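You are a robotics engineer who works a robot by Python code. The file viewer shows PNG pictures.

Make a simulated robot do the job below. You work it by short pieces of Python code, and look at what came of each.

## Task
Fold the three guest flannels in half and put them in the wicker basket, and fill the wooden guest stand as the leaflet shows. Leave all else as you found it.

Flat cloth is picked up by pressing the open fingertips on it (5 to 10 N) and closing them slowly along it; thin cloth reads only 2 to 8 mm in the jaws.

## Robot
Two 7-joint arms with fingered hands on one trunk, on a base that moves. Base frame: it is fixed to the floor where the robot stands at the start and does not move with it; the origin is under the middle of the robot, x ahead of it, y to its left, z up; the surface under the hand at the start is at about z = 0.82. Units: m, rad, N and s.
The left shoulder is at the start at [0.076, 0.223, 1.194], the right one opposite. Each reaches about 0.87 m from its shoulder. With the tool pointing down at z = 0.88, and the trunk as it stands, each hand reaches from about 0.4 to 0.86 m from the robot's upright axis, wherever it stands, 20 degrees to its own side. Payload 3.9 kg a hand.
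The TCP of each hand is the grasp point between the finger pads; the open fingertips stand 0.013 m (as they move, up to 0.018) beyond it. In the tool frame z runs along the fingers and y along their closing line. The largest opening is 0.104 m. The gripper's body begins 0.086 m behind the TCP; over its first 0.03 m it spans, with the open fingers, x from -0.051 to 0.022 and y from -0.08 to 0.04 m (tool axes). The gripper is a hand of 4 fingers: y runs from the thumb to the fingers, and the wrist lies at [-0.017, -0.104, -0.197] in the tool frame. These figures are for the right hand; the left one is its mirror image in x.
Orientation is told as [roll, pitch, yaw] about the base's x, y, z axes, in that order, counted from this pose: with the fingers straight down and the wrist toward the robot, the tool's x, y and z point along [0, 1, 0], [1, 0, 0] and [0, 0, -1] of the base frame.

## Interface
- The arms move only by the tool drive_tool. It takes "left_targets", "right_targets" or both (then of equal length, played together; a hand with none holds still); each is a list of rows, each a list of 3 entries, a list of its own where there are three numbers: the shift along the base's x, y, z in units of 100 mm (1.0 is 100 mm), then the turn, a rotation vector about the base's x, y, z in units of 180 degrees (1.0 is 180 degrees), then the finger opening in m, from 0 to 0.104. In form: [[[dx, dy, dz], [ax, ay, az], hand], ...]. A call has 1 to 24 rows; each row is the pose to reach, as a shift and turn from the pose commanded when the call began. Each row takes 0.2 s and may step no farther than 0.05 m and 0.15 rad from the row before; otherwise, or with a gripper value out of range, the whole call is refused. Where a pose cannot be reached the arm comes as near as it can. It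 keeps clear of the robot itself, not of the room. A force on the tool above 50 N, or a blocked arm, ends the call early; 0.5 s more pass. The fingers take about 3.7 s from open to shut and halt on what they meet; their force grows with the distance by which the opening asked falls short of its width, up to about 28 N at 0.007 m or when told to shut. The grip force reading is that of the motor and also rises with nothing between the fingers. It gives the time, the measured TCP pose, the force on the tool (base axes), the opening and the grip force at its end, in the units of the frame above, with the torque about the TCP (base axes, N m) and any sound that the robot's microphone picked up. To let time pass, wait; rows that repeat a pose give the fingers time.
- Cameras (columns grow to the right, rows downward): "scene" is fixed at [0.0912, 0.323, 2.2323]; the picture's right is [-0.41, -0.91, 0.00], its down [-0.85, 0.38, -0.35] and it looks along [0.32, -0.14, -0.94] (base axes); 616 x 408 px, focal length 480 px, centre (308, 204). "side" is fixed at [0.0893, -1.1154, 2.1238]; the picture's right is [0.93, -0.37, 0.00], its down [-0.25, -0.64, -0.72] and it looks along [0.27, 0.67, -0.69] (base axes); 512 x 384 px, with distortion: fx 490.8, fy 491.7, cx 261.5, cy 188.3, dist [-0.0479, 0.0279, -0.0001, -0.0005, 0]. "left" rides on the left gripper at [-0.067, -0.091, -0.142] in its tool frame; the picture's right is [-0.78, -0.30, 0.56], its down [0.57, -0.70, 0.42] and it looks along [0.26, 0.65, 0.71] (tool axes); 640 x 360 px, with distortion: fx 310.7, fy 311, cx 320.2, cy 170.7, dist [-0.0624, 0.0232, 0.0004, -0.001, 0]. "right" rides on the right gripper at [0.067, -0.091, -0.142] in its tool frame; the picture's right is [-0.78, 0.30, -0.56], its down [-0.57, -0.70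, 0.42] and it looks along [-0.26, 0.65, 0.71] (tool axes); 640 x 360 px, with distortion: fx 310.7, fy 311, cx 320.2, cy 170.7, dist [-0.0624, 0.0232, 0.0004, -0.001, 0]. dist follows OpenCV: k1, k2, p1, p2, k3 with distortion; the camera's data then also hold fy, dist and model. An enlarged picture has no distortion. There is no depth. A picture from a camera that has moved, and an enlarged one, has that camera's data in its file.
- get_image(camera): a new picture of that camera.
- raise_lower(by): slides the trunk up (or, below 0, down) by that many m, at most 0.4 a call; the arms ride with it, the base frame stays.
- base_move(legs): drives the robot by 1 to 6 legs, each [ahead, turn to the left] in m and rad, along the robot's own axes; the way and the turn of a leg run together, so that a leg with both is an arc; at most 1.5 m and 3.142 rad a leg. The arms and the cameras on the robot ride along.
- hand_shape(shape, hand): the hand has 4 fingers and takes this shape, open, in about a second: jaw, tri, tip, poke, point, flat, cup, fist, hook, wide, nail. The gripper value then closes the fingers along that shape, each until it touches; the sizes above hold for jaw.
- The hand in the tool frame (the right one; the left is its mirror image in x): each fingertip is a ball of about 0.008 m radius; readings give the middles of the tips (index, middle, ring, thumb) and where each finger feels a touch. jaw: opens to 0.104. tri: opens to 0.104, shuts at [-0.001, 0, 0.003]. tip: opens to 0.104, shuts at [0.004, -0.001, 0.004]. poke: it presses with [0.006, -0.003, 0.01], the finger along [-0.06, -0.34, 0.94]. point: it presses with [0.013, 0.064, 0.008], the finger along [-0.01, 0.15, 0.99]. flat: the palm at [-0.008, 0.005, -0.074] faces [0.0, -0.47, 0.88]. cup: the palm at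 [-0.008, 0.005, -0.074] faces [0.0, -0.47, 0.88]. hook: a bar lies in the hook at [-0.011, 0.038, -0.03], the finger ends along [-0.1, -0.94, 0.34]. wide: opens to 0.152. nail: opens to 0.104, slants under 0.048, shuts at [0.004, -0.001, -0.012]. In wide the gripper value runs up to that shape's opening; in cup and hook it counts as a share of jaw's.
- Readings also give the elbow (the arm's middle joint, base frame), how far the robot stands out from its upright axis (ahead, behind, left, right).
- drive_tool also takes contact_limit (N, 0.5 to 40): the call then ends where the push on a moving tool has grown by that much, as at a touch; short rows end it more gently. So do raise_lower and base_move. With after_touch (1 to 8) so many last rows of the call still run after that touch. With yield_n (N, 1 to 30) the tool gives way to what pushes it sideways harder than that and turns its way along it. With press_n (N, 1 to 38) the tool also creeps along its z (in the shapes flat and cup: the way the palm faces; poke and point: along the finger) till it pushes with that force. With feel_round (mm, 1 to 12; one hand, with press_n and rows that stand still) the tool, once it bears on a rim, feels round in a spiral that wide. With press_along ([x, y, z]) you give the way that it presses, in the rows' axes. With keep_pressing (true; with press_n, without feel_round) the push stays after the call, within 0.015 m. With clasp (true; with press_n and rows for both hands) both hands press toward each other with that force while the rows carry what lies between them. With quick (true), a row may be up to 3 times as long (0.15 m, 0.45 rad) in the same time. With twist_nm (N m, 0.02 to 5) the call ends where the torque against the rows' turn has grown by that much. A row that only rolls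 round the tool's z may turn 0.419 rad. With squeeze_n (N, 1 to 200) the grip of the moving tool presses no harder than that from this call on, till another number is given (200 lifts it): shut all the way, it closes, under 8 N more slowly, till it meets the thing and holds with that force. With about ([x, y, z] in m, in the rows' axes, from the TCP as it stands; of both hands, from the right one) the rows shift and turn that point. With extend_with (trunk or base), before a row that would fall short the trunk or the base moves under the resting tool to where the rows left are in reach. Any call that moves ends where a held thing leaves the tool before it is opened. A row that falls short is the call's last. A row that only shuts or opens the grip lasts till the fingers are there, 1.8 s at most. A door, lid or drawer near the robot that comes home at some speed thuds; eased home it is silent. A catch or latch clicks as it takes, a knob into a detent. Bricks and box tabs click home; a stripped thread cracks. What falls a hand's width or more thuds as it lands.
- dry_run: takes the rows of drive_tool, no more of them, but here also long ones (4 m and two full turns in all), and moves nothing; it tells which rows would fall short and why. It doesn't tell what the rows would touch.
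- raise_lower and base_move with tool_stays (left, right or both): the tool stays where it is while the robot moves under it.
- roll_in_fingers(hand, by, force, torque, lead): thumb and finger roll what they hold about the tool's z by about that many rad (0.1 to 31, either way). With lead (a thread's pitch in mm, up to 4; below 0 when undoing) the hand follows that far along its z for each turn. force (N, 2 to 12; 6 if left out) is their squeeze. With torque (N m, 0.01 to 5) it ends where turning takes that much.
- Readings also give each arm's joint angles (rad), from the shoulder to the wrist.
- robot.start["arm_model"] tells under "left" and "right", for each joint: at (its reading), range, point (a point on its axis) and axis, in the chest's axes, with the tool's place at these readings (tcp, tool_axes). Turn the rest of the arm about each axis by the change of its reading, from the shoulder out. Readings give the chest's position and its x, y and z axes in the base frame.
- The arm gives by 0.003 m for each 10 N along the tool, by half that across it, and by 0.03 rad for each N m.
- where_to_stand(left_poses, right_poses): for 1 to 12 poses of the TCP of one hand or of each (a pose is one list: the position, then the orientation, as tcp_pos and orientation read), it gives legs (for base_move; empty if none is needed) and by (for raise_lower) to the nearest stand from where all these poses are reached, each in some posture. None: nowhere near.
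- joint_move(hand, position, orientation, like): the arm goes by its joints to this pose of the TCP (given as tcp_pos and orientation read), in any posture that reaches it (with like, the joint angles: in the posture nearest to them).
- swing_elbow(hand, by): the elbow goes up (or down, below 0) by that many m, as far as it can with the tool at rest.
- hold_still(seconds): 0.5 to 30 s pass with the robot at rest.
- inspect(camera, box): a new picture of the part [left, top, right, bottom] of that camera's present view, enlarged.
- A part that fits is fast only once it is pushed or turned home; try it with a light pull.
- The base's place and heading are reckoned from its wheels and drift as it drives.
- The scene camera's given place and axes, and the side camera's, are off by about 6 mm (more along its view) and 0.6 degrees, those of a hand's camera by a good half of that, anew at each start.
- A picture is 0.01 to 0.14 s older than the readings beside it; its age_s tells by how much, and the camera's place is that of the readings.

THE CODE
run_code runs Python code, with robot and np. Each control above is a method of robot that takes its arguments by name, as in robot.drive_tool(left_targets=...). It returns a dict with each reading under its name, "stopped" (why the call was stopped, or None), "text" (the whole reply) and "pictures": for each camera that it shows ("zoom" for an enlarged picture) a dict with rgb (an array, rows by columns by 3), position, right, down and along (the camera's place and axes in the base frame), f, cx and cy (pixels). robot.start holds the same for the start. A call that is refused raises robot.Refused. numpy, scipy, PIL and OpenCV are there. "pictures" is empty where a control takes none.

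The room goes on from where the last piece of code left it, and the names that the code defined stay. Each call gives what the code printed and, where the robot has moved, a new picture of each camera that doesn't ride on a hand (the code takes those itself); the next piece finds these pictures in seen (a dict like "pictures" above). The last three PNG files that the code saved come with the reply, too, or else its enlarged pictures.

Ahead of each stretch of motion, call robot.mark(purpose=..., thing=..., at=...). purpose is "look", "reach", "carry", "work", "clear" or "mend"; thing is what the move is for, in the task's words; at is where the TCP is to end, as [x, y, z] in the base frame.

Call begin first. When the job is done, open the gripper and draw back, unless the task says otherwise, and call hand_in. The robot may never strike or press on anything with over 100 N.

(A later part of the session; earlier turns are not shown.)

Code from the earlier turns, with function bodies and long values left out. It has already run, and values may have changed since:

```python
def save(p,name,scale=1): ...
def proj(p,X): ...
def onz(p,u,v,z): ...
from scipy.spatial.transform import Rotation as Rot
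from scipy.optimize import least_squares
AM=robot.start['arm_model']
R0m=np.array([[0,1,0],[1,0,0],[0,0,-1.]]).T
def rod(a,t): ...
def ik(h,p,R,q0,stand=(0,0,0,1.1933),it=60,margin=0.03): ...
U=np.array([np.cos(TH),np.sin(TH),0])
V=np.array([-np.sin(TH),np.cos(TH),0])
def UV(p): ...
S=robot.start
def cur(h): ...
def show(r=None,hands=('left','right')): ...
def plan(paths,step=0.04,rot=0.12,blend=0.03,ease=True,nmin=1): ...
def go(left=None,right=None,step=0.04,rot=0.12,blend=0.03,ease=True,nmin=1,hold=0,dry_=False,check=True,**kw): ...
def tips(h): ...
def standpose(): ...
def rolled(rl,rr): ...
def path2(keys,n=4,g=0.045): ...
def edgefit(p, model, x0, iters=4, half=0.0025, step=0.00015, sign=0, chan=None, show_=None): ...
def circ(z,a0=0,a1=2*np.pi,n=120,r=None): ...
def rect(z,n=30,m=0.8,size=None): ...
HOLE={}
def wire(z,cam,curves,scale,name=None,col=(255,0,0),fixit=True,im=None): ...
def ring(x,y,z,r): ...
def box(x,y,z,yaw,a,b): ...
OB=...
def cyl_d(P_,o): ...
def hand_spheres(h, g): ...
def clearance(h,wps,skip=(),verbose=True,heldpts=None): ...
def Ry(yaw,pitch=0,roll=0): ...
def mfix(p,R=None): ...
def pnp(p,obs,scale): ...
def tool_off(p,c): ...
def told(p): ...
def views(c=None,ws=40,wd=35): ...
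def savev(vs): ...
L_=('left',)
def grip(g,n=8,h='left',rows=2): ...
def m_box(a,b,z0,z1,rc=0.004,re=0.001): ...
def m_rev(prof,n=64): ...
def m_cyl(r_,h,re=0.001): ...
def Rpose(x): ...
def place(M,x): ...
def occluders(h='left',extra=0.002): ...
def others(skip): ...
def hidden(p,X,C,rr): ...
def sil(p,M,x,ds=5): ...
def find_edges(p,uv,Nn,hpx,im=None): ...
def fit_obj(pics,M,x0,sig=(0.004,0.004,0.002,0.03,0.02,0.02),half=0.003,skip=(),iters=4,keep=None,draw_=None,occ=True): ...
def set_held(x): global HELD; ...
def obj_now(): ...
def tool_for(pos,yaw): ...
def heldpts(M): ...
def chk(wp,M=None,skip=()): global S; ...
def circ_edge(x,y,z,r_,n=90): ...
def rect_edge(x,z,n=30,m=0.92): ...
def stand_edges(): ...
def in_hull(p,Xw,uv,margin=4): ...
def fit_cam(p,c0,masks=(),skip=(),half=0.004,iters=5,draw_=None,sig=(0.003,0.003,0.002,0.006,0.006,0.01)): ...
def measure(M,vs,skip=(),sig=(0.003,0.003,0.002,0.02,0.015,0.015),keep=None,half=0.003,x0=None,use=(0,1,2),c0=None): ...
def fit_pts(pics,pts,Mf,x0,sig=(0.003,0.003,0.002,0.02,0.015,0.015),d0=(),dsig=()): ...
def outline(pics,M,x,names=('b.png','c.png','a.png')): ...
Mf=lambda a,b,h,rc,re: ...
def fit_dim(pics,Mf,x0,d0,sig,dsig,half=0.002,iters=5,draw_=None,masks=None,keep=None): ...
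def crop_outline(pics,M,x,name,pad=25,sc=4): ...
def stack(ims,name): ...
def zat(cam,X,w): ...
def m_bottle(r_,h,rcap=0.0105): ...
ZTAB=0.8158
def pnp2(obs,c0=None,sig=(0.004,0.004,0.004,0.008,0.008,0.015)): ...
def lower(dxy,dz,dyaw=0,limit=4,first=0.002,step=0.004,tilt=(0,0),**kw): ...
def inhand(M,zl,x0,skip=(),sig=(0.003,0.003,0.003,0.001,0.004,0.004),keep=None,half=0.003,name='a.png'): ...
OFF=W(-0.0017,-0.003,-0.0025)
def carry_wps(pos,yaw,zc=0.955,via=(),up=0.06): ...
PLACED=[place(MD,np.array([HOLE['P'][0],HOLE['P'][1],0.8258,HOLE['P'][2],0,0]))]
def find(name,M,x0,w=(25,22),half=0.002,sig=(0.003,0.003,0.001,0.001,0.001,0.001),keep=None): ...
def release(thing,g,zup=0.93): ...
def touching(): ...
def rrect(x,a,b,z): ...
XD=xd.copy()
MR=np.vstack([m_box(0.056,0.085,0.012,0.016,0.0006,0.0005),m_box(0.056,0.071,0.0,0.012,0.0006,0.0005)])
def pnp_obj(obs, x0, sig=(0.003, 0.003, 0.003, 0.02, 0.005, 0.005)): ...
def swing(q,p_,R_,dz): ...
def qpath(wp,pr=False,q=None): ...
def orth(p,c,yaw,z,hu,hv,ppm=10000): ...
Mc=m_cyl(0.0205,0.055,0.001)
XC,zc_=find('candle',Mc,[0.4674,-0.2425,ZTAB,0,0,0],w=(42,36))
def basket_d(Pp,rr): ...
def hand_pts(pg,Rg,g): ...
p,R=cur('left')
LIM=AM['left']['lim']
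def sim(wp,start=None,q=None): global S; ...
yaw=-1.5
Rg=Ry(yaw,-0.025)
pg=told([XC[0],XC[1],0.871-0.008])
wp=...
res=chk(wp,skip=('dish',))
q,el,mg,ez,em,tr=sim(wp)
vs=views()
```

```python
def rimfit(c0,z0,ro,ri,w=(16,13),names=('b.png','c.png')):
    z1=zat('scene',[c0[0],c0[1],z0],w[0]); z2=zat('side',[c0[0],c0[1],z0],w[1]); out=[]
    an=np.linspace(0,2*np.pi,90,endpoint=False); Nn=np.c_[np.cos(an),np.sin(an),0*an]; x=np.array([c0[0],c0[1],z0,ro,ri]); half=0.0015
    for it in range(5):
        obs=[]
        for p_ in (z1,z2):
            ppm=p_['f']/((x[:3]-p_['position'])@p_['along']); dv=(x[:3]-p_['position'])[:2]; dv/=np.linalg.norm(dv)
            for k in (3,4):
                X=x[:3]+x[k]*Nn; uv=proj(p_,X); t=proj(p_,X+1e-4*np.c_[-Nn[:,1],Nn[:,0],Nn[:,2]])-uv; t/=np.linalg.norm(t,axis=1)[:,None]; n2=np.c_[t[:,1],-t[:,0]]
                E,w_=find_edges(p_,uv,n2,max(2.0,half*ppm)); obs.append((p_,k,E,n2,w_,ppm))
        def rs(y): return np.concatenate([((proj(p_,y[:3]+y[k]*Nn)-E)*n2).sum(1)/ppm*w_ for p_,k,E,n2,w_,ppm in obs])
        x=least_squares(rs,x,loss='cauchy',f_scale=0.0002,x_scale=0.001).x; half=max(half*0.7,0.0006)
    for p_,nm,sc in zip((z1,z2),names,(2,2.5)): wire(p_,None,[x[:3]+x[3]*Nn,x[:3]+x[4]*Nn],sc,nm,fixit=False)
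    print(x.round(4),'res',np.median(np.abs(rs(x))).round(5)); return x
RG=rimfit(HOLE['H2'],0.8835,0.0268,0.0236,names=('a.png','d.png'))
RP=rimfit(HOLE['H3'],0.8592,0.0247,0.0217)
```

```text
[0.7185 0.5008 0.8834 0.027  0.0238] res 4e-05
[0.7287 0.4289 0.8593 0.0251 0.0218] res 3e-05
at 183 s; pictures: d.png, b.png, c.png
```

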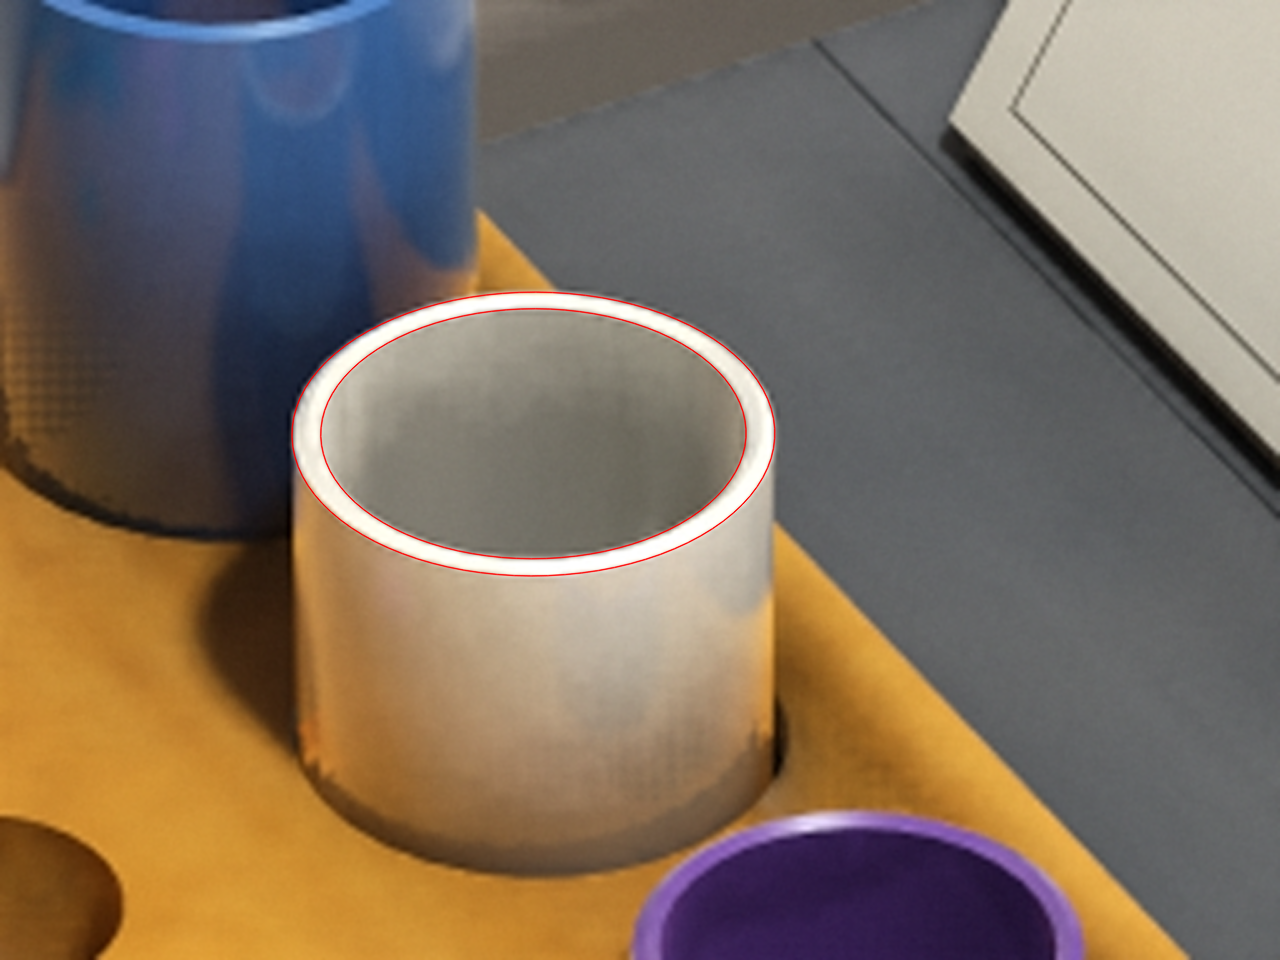

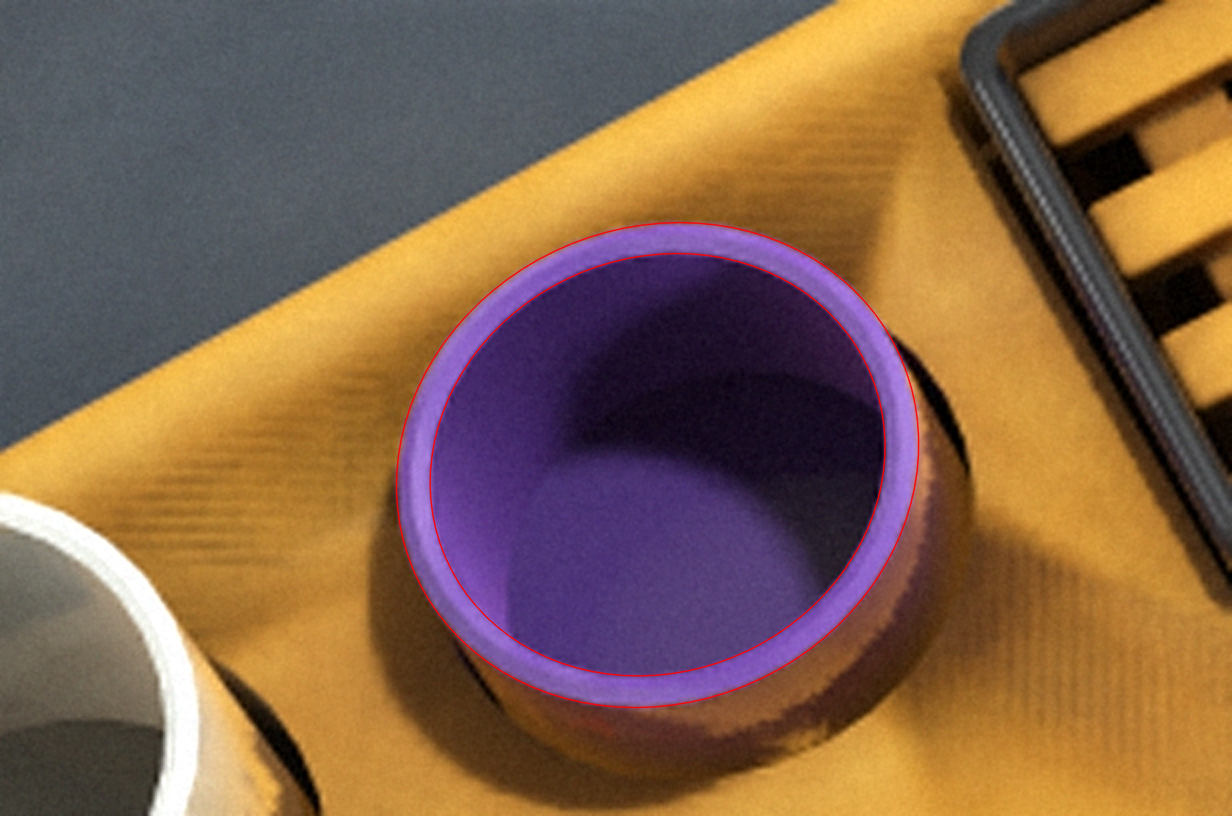

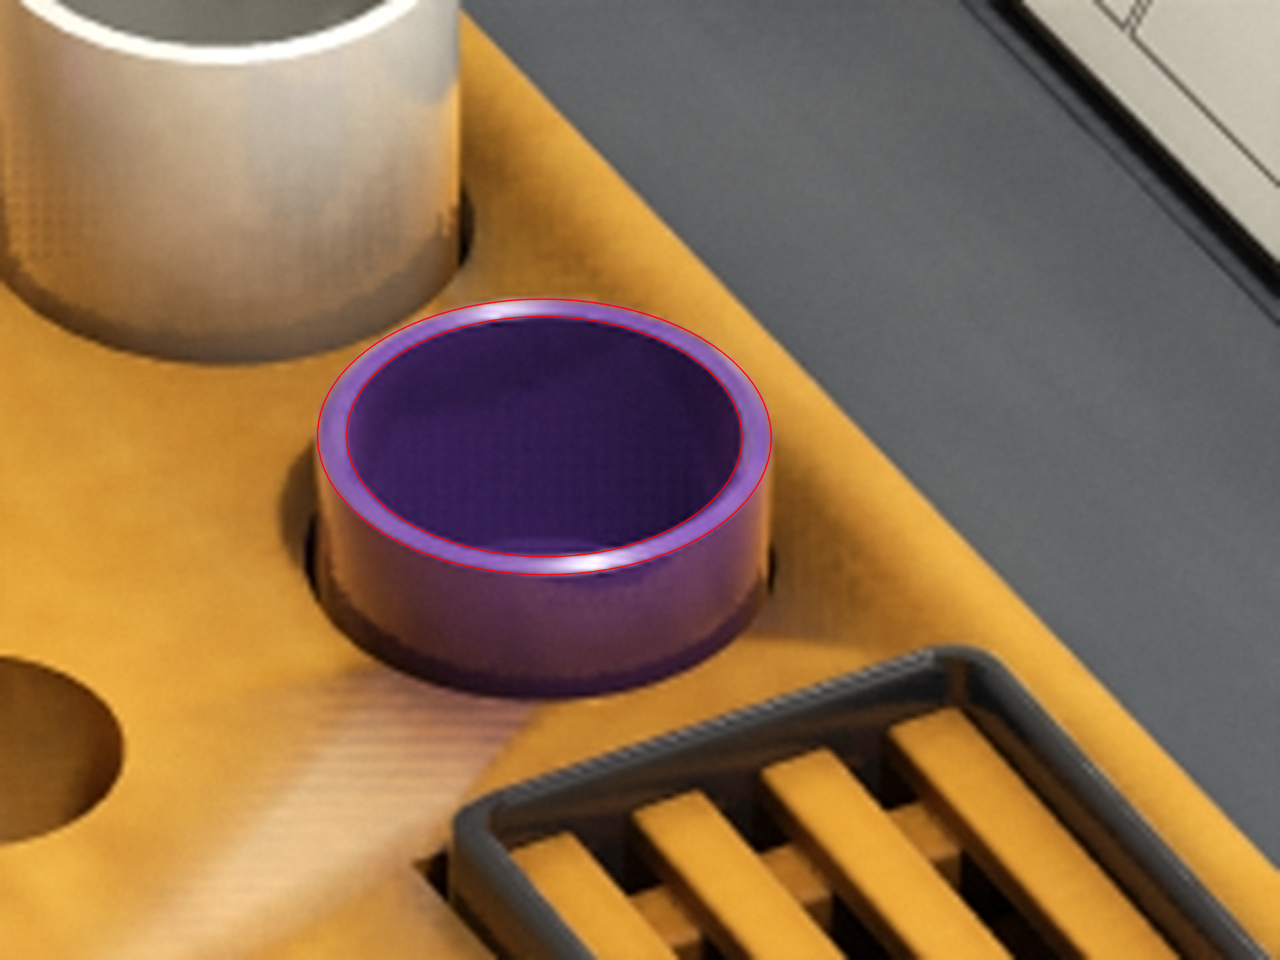

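```python
OB['purple']=[RP[0],RP[1],0.025,RP[2]]; OB['grey']=[RG[0],RG[1],0.027,RG[2]]; OB['blue'][3]=0.912
r=grip(0.028,8); show(hands=L_); print(S['left_fingertips'],touching())
assert touching()>=3 and S['left_gripper_force']>5
p,R=cur('left'); HELD=(np.array([-0.002,-0.001,0.0475]),R.T@rod([0,0,1],yaw)); print(obj_now().round(4))
del OB['candle']
pt,Rt=tool_for([RP[0],RP[1],RP[2]+0.008],0.05); print(pt)
wp=[(p+[0,0,0.085],R),(np.array([0.64,-0.13,0.975]),Ry(-0.9,-0.025)),(np.array([0.75,0.15,0.975]),Ry(-0.3,-0.025)),(pt+[0,-0.025,0.04],Rt),(pt+[0,0,0.02],Rt),(pt,Rt)]
res=chk(wp,Mc,skip=('purple',)); assert min(v for k,v in res.items() if k!='ikerr')>0.008
robot.mark(purpose='carry',thing='candle',at=[float(pt[0]),float(pt[1]),float(pt[2]-0.04)])
r=go(left=wp,step=0.04,blend=0.02); show(hands=L_); print(S['left_fingertips'])
vs=views(obj_now()[:3]+[0,0,0.015],ws=32,wd=24)
x,pics,c=measure(Mc,vs,sig=(0.003,0.003,0.002,0.001,0.015,0.015),skip=('dish','purple'))
print('to cup uv',UV(np.r_[RP[:2]-x[:2],0]))
```

```text
t 184.3 stopped None base [0.0786, -0.0206, -0.61] chest [0.081, -0.0222, 1.1926]
left uv [ 0.4385 -0.2904  0.8653] xyz [0.4686, -0.2389, 0.8653] ori [0.004, -0.023, -1.501] F [0.3, -0.2, -0.3] gap 0.0357 gf 5.3 elb [0.479, 0.2191, 1.0179] q [0.37, 0.892, -0.864, 2.314, 0.628, -1.077, 0.356]
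  > left_touch: [[-0.0068, 0.0177, 0.004], [0.0094, 0.0192, 0.0043], -, [0.0004, -0.0205, 0.0032]]
  > left joints allow a turn about the tool's z of: [3.84, -1.745]
[[-0.0086, 0.0233, 0.004], [0.0112, 0.025, 0.0043], [0.0309, 0.02, 0.0014], [0.0002, -0.0272, 0.0017]] 3
[ 0.4655 -0.2423  0.8153 -1.5    -0.     -0.    ]
[0.72985021 0.43392404 0.91728268]
left {'hand-grey': 0.026, 'held-teal': 0.026, 'held-dish': 0.025, 'held-grey': 0.025, 'ikerr': 0.0} elbow [0.273 0.387 1.07 ] q [-0.71  0.88  0.83  1.76  1.01 -1.04  0.17]
t 190.2 stopped None base [0.0786, -0.0206, -0.61] chest [0.081, -0.022, 1.1928]
left uv [0.7745 0.348  0.917 ] xyz [0.7301, 0.4334, 0.917] ori [0.004, -0.019, 0.051] F [0.3, 0.2, -1.0] gap 0.0326 gf 5.4 elb [0.276, 0.3871, 1.0709] q [-0.703, 0.885, 0.831, 1.744, 1.019, -1.051, 0.164]
  > left_touch: [[-0.0058, 0.0173, 0.0039], [0.01, 0.0187, 0.0039], -, [0.001, -0.0205, 0.0034]]
  > left joints allow a turn about the tool's z of: [1.571, -3.142]
[[-0.009, 0.0223, 0.0043], [0.0112, 0.025, 0.0043], [0.0314, 0.0185, 0.0013], [-0.0006, -0.0261, 0.0019]]
cam [-0.4 -4.1 -2.2] [-0.18 -0.05  0.4 ] (83, 0.1) tool off [-0.0012 -0.0038 -0.0024]
obj [7.301e-01 4.302e-01 8.671e-01 5.200e-02 3.800e-03 8.000e-04] minus expected uv [0.0015 0.0017 0.0001] [-0.      0.004  -0.0031] sd [0.0002 0.0003 0.0003 0.001  0.0082 0.0076]
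to cup uv [-0.0015 -0.0011  0.    ]
at 190 s; pictures: scene, side, b.png, c.png, a.png
```

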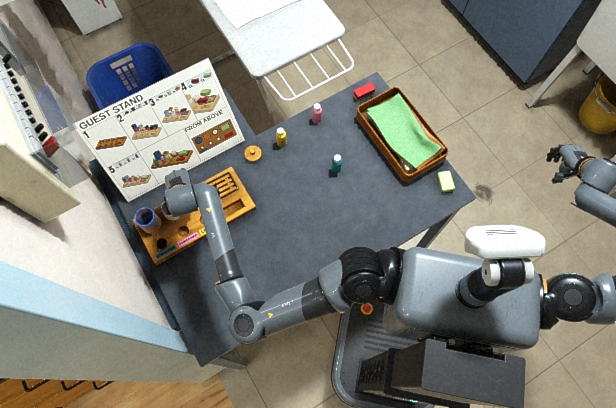

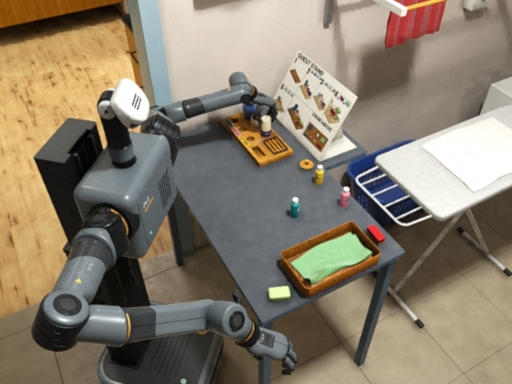

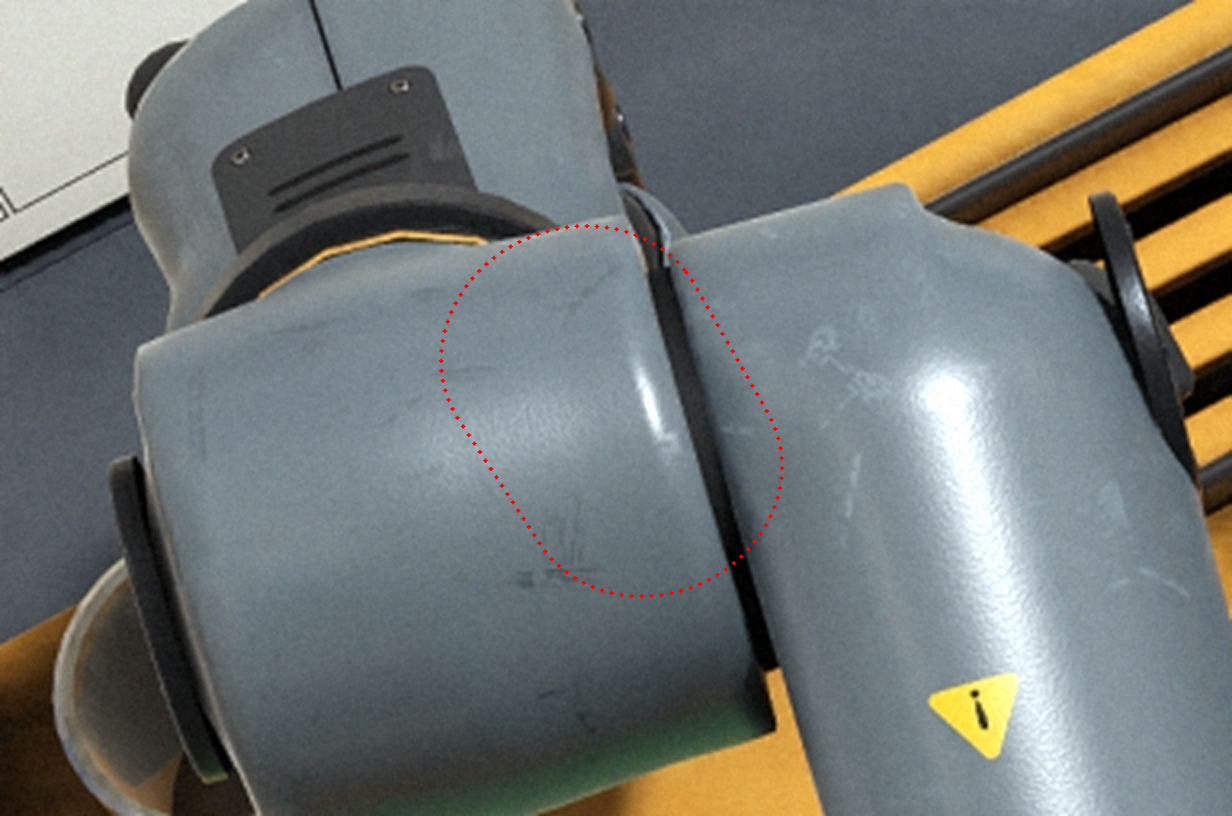

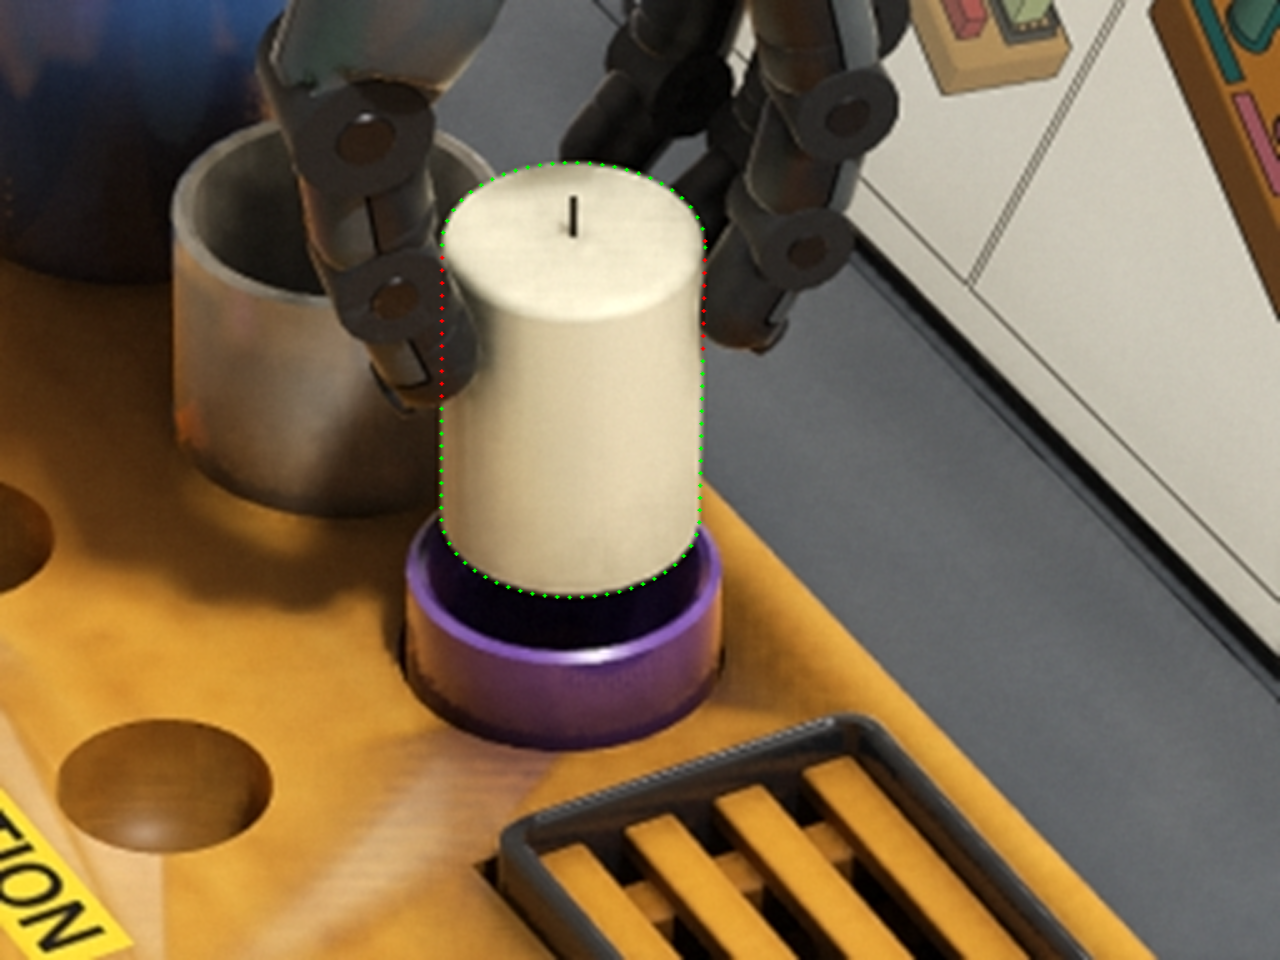

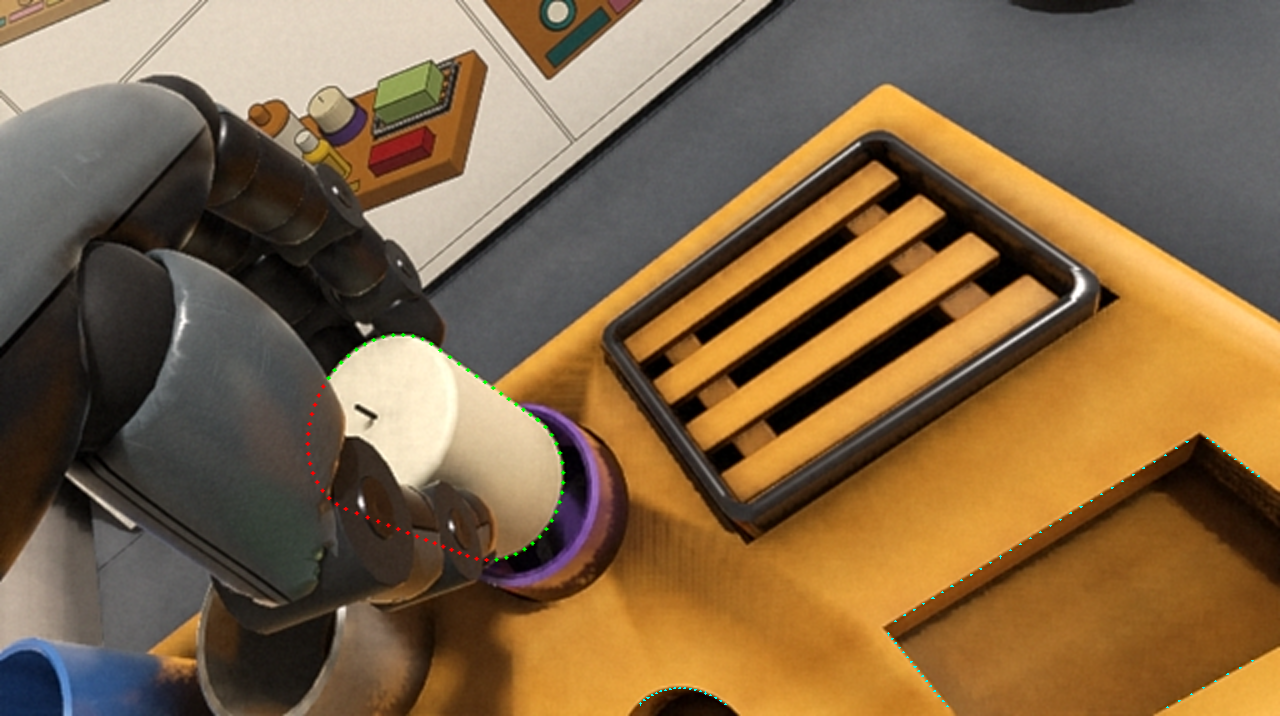

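```python
set_held(x); print(HELD[0].round(4))
d=(RP[:2]-x[:2])*1.05; p0=cur('left')[0].copy()
r=lower(d,0.043,limit=3,first=0.003,step=0.005)
print('moved uv',UV(cur('left')[0]-p0),'obj',obj_now().round(4))
vs=views(obj_now()[:3]+[0,0,0.04],ws=32,wd=28); save(vs[2],'a.png',2)
zl1=zat('scene',[0.8137,0.2006,0.83],16); zl2=zat('side',[0.8137,0.2006,0.83],13); save(zl1,'b.png',2); save(zl2,'c.png',2.5)
```

```text
[-0.0002  0.0004  0.0474]
went down 0.0383
t 193.0 stopped stopped in row 10 (left hand): the force on the tool changed by as much as was asked; the commanded pose now lies on the row's line, as far along as the tool got base [0.0786, -0.0206, -0.61] chest [0.0808, -0.022, 1.1927]
left uv [0.773  0.3462 0.8787] xyz [0.7288, 0.4315, 0.8787] ori [0.005, -0.021, 0.051] F [0.1, 0.1, -0.8] gap 0.0337 gf 8.0 elb [0.2733, 0.3799, 1.0569] q [-0.674, 0.843, 0.756, 1.712, 0.969, -0.983, 0.152]
  > left_touch: [[-0.0059, 0.0188, 0.0036], [0.0106, 0.0184, 0.0048], -, [0.0006, -0.0203, 0.0029]]
  > left joints allow a turn about the tool's z of: [1.571, -1.92]
  > stopped in row 10 (left hand): the force on the tool changed by as much as was asked; the commanded pose now lies on the row's line, as far along as the tool got
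moved uv [-0.0015 -0.0017 -0.0383] obj [ 0.7289  0.4284  0.8288  0.052   0.0049 -0.0011]
at 193 s; pictures: scene, side, a.png, b.png, c.png
```

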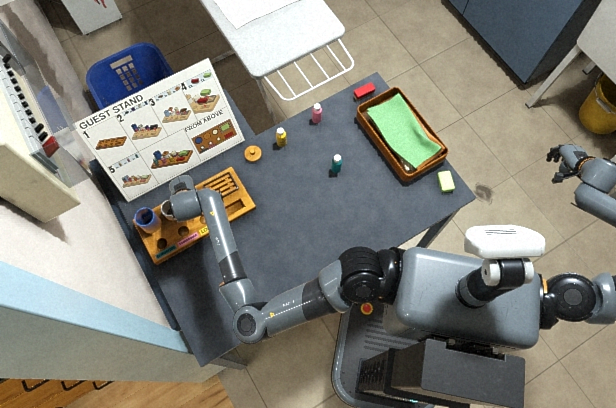

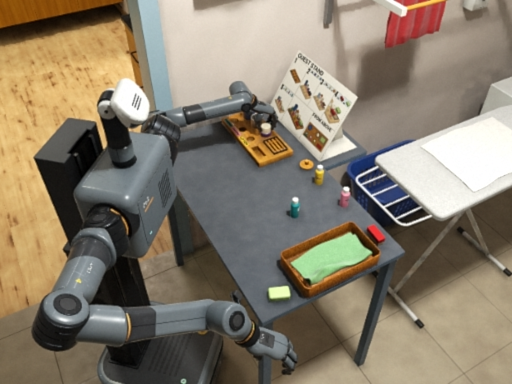

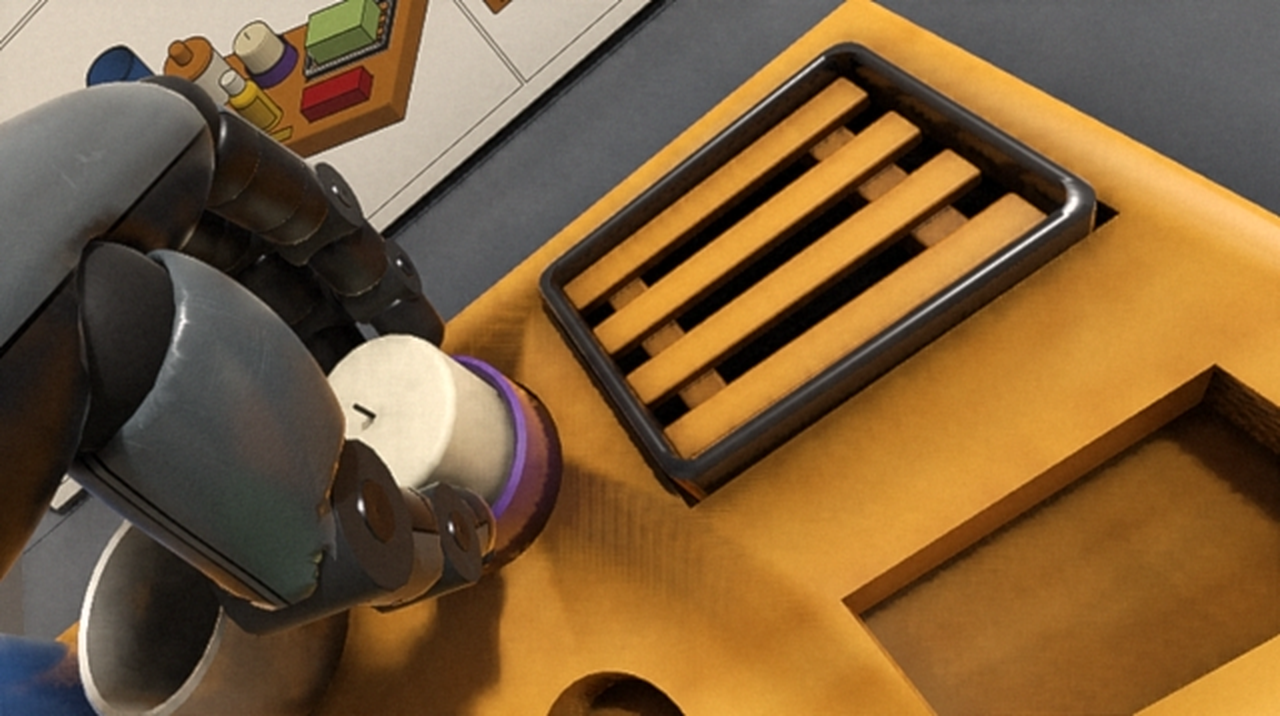

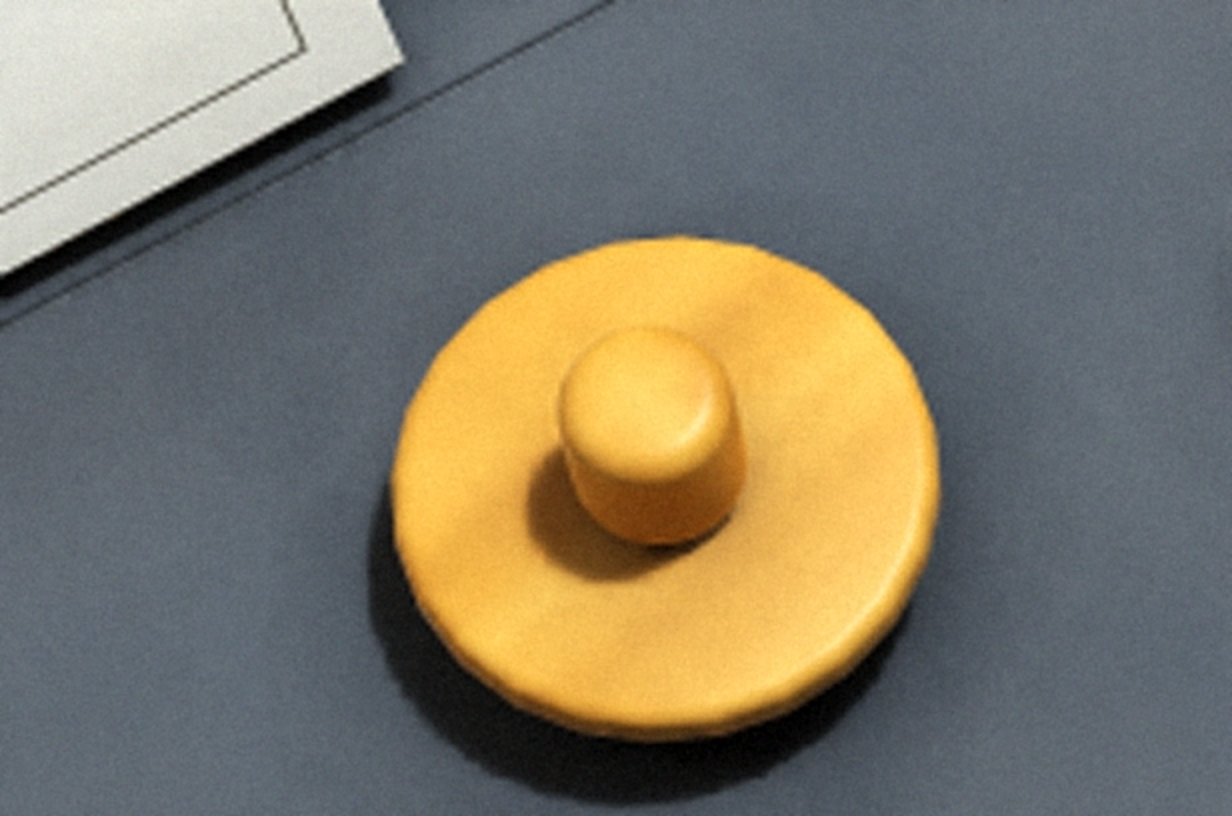

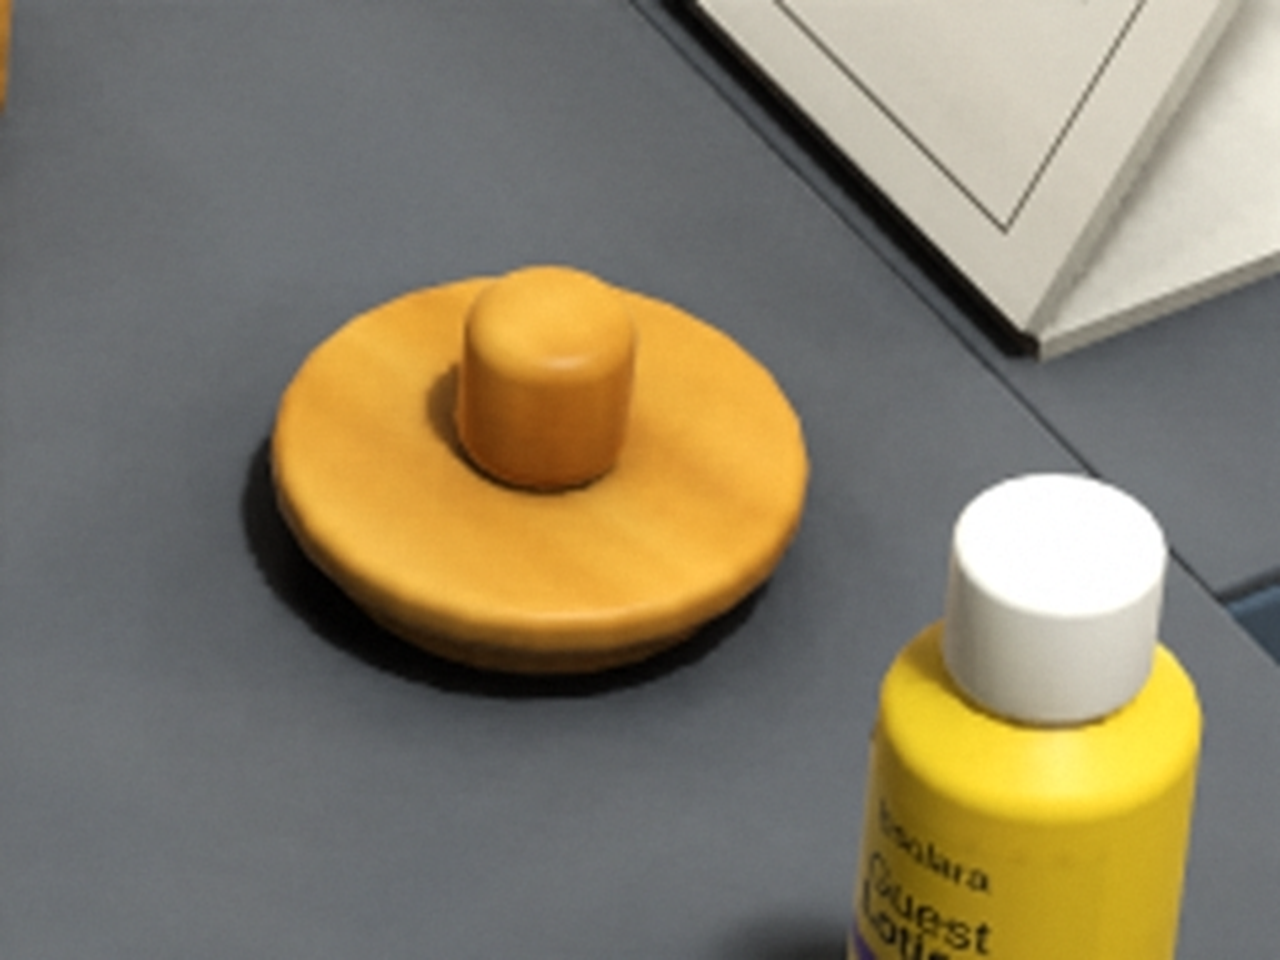

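```python
def m_disc(r_,z0,z1,re=0.0015): return m_rev([(r_-re,z0),(r_-0.3*re,z0+0.3*re),(r_,z0+re),(r_,z1-re),(r_-0.3*re,z1-0.3*re),(r_-re,z1)])
xl=fit_pts([zl1,zl2],[[(391,490),(940,490),(680,237),(650,743),(487,304),(866,308),(470,673),(880,640)],[(272,447),(809,468),(360,316),(740,345),(560,655),(330,556),(740,578)]],lambda r_,z0,z1:m_disc(r_,z0,z1),[0.8137,0.2006,ZTAB,0,0,0],sig=(0.003,0.003,1e-5,1e-4,1e-4,1e-4),d0=(0.028,0.009,0.013),dsig=(0.002,0.003,0.003))
xk=fit_pts([zl1,zl2],[[(559,415),(645,325),(747,465),(660,545),(734,385),(572,480)],[(549,265),(466,330),(635,335),(541,489),(459,420),(628,425)]],lambda r_,z0,z1:m_disc(r_,z0,z1,0.003),[xl[0],xl[1],ZTAB,0,0,0],sig=(0.0005,0.0005,1e-5,1e-4,1e-4,1e-4),d0=(0.009,0.012,0.03),dsig=(0.002,0.003,0.003))
print(onz(zl2,550/2.5,674/2.5,ZTAB),np.linalg.norm(onz(zl2,550/2.5,674/2.5,ZTAB)[:2]-xl[:2]))
```

```text
res mm [-0.1 -0.1  0.1  0.4  0.   0.1  0.1  0.1 -0.1  0.1 -0.1 -0.1  0.7 -1.2
 -1.4]
x [ 0.8141  0.2008  0.8158  0.     -0.     -0.      0.028   0.0084  0.0129] sd [0.0003 0.0002 0.     0.0001 0.0001 0.0001 0.0002 0.001  0.0006]
res mm [-0.1  0.1 -0.1  0.1  0.2  0.2 -0.  -0.1 -0.2 -0.  -0.1 -0.1]
x [0.8141 0.2008 0.8158 0.     0.     0.     0.0089 0.0127 0.0316] sd [0.0002 0.0002 0.     0.0001 0.0001 0.0001 0.0002 0.0005 0.0005]
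[0.80636632 0.18050796 0.8158    ] 0.021697496073829193
at 193 s; pictures: none, as the robot has not moved
```

```python
XL=np.array([0.8141,0.2008,ZTAB,0,0,0]); ML=np.vstack([m_disc(0.028,0.008,0.013),m_cyl(0.0222,0.008,0.001)]); MK=m_disc(0.009,0.013,0.0316,0.003)
OB['candle']=[RP[0],RP[1],0.0206,0.891]; PLACED.append(place(Mc,np.r_[RP[:2],0.8285,0,0,0]))
yaw=0.0; Rg=Ry(yaw,-0.025); pg=told([XL[0],XL[1],0.8448])-Rg@np.array([0.001,0,0]); p,R=cur('left')
wp=[(p+[0,0,0.045],R,0.052),(np.array([0.755,0.36,0.925]),Ry(0.04),0.044),(np.array([pg[0]-0.008,pg[1]+0.02,0.905]),Rg,0.044),(pg+[0,0,0.035],Rg,0.044),(pg,Rg,0.044)]
res=chk(wp,skip=('candle','purple','lid'))
assert min(v for k,v in res.items() if k!='ikerr')>0.005
release('candle',0.05); show(hands=L_)
robot.mark(purpose='reach',thing='wooden lid',at=[float(a) for a in pg])
r=go(left=wp,step=0.035,blend=0.02); show(hands=L_); print(tips('left')+OFF)
vs=views(ws=32,wd=20); savev(vs)
xh=inhand(ML,vs[2],XL,skip=('lid',),keep=lambda I,Xw:I[:,2]>0.0075)
```

```text
left {'hand-grey': 0.022, 'hand-leaflet': 0.017, 'ikerr': 0.0} elbow [0.375 0.335 1.03 ] q [-0.26  0.95  0.18  1.75  0.56 -1.03  0.69]
t 194.3 stopped None base [0.0786, -0.0206, -0.61] chest [0.081, -0.022, 1.1927]
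left uv [0.7731 0.3462 0.8785] xyz [0.7289, 0.4315, 0.8785] ori [0.005, -0.021, 0.051] F [0.4, -0.2, -0.1] gap 0.049 gf 0.1 elb [0.2742, 0.3802, 1.0569] q [-0.674, 0.843, 0.756, 1.71, 0.969, -0.983, 0.152]
  > left joints allow a turn about the tool's z of: [1.571, -1.92]
t 197.1 stopped None base [0.0786, -0.0206, -0.61] chest [0.0811, -0.0222, 1.1925]
left uv [0.8331 0.109  0.8468] xyz [0.8154, 0.2026, 0.8468] ori [0.0, -0.024, 0.002] F [0.4, 0.1, -0.2] gap 0.0439 gf 0.1 elb [0.3759, 0.335, 1.03] q [-0.257, 0.953, 0.188, 1.745, 0.572, -1.03, 0.686]
  > left joints allow a turn about the tool's z of: [2.094, -2.618]
[[0.84374635 0.19048621 0.84141137]
 [0.84401926 0.2099868  0.84091871]
 [0.84391666 0.23128663 0.84341799]
 [0.78243752 0.19886361 0.84034019]]
x [ 8.141e-01  2.013e-01  8.155e-01 -0.000e+00 -1.000e-04  0.000e+00] minus x0 uv [ 0.0001  0.0004 -0.0003] sd [0.0009 0.0004 0.0013 0.001  0.004  0.004 ] in tool [ 0.0018 -0.0006  0.0288]
at 197 s; pictures: scene, side, b.png, c.png, a.png
```

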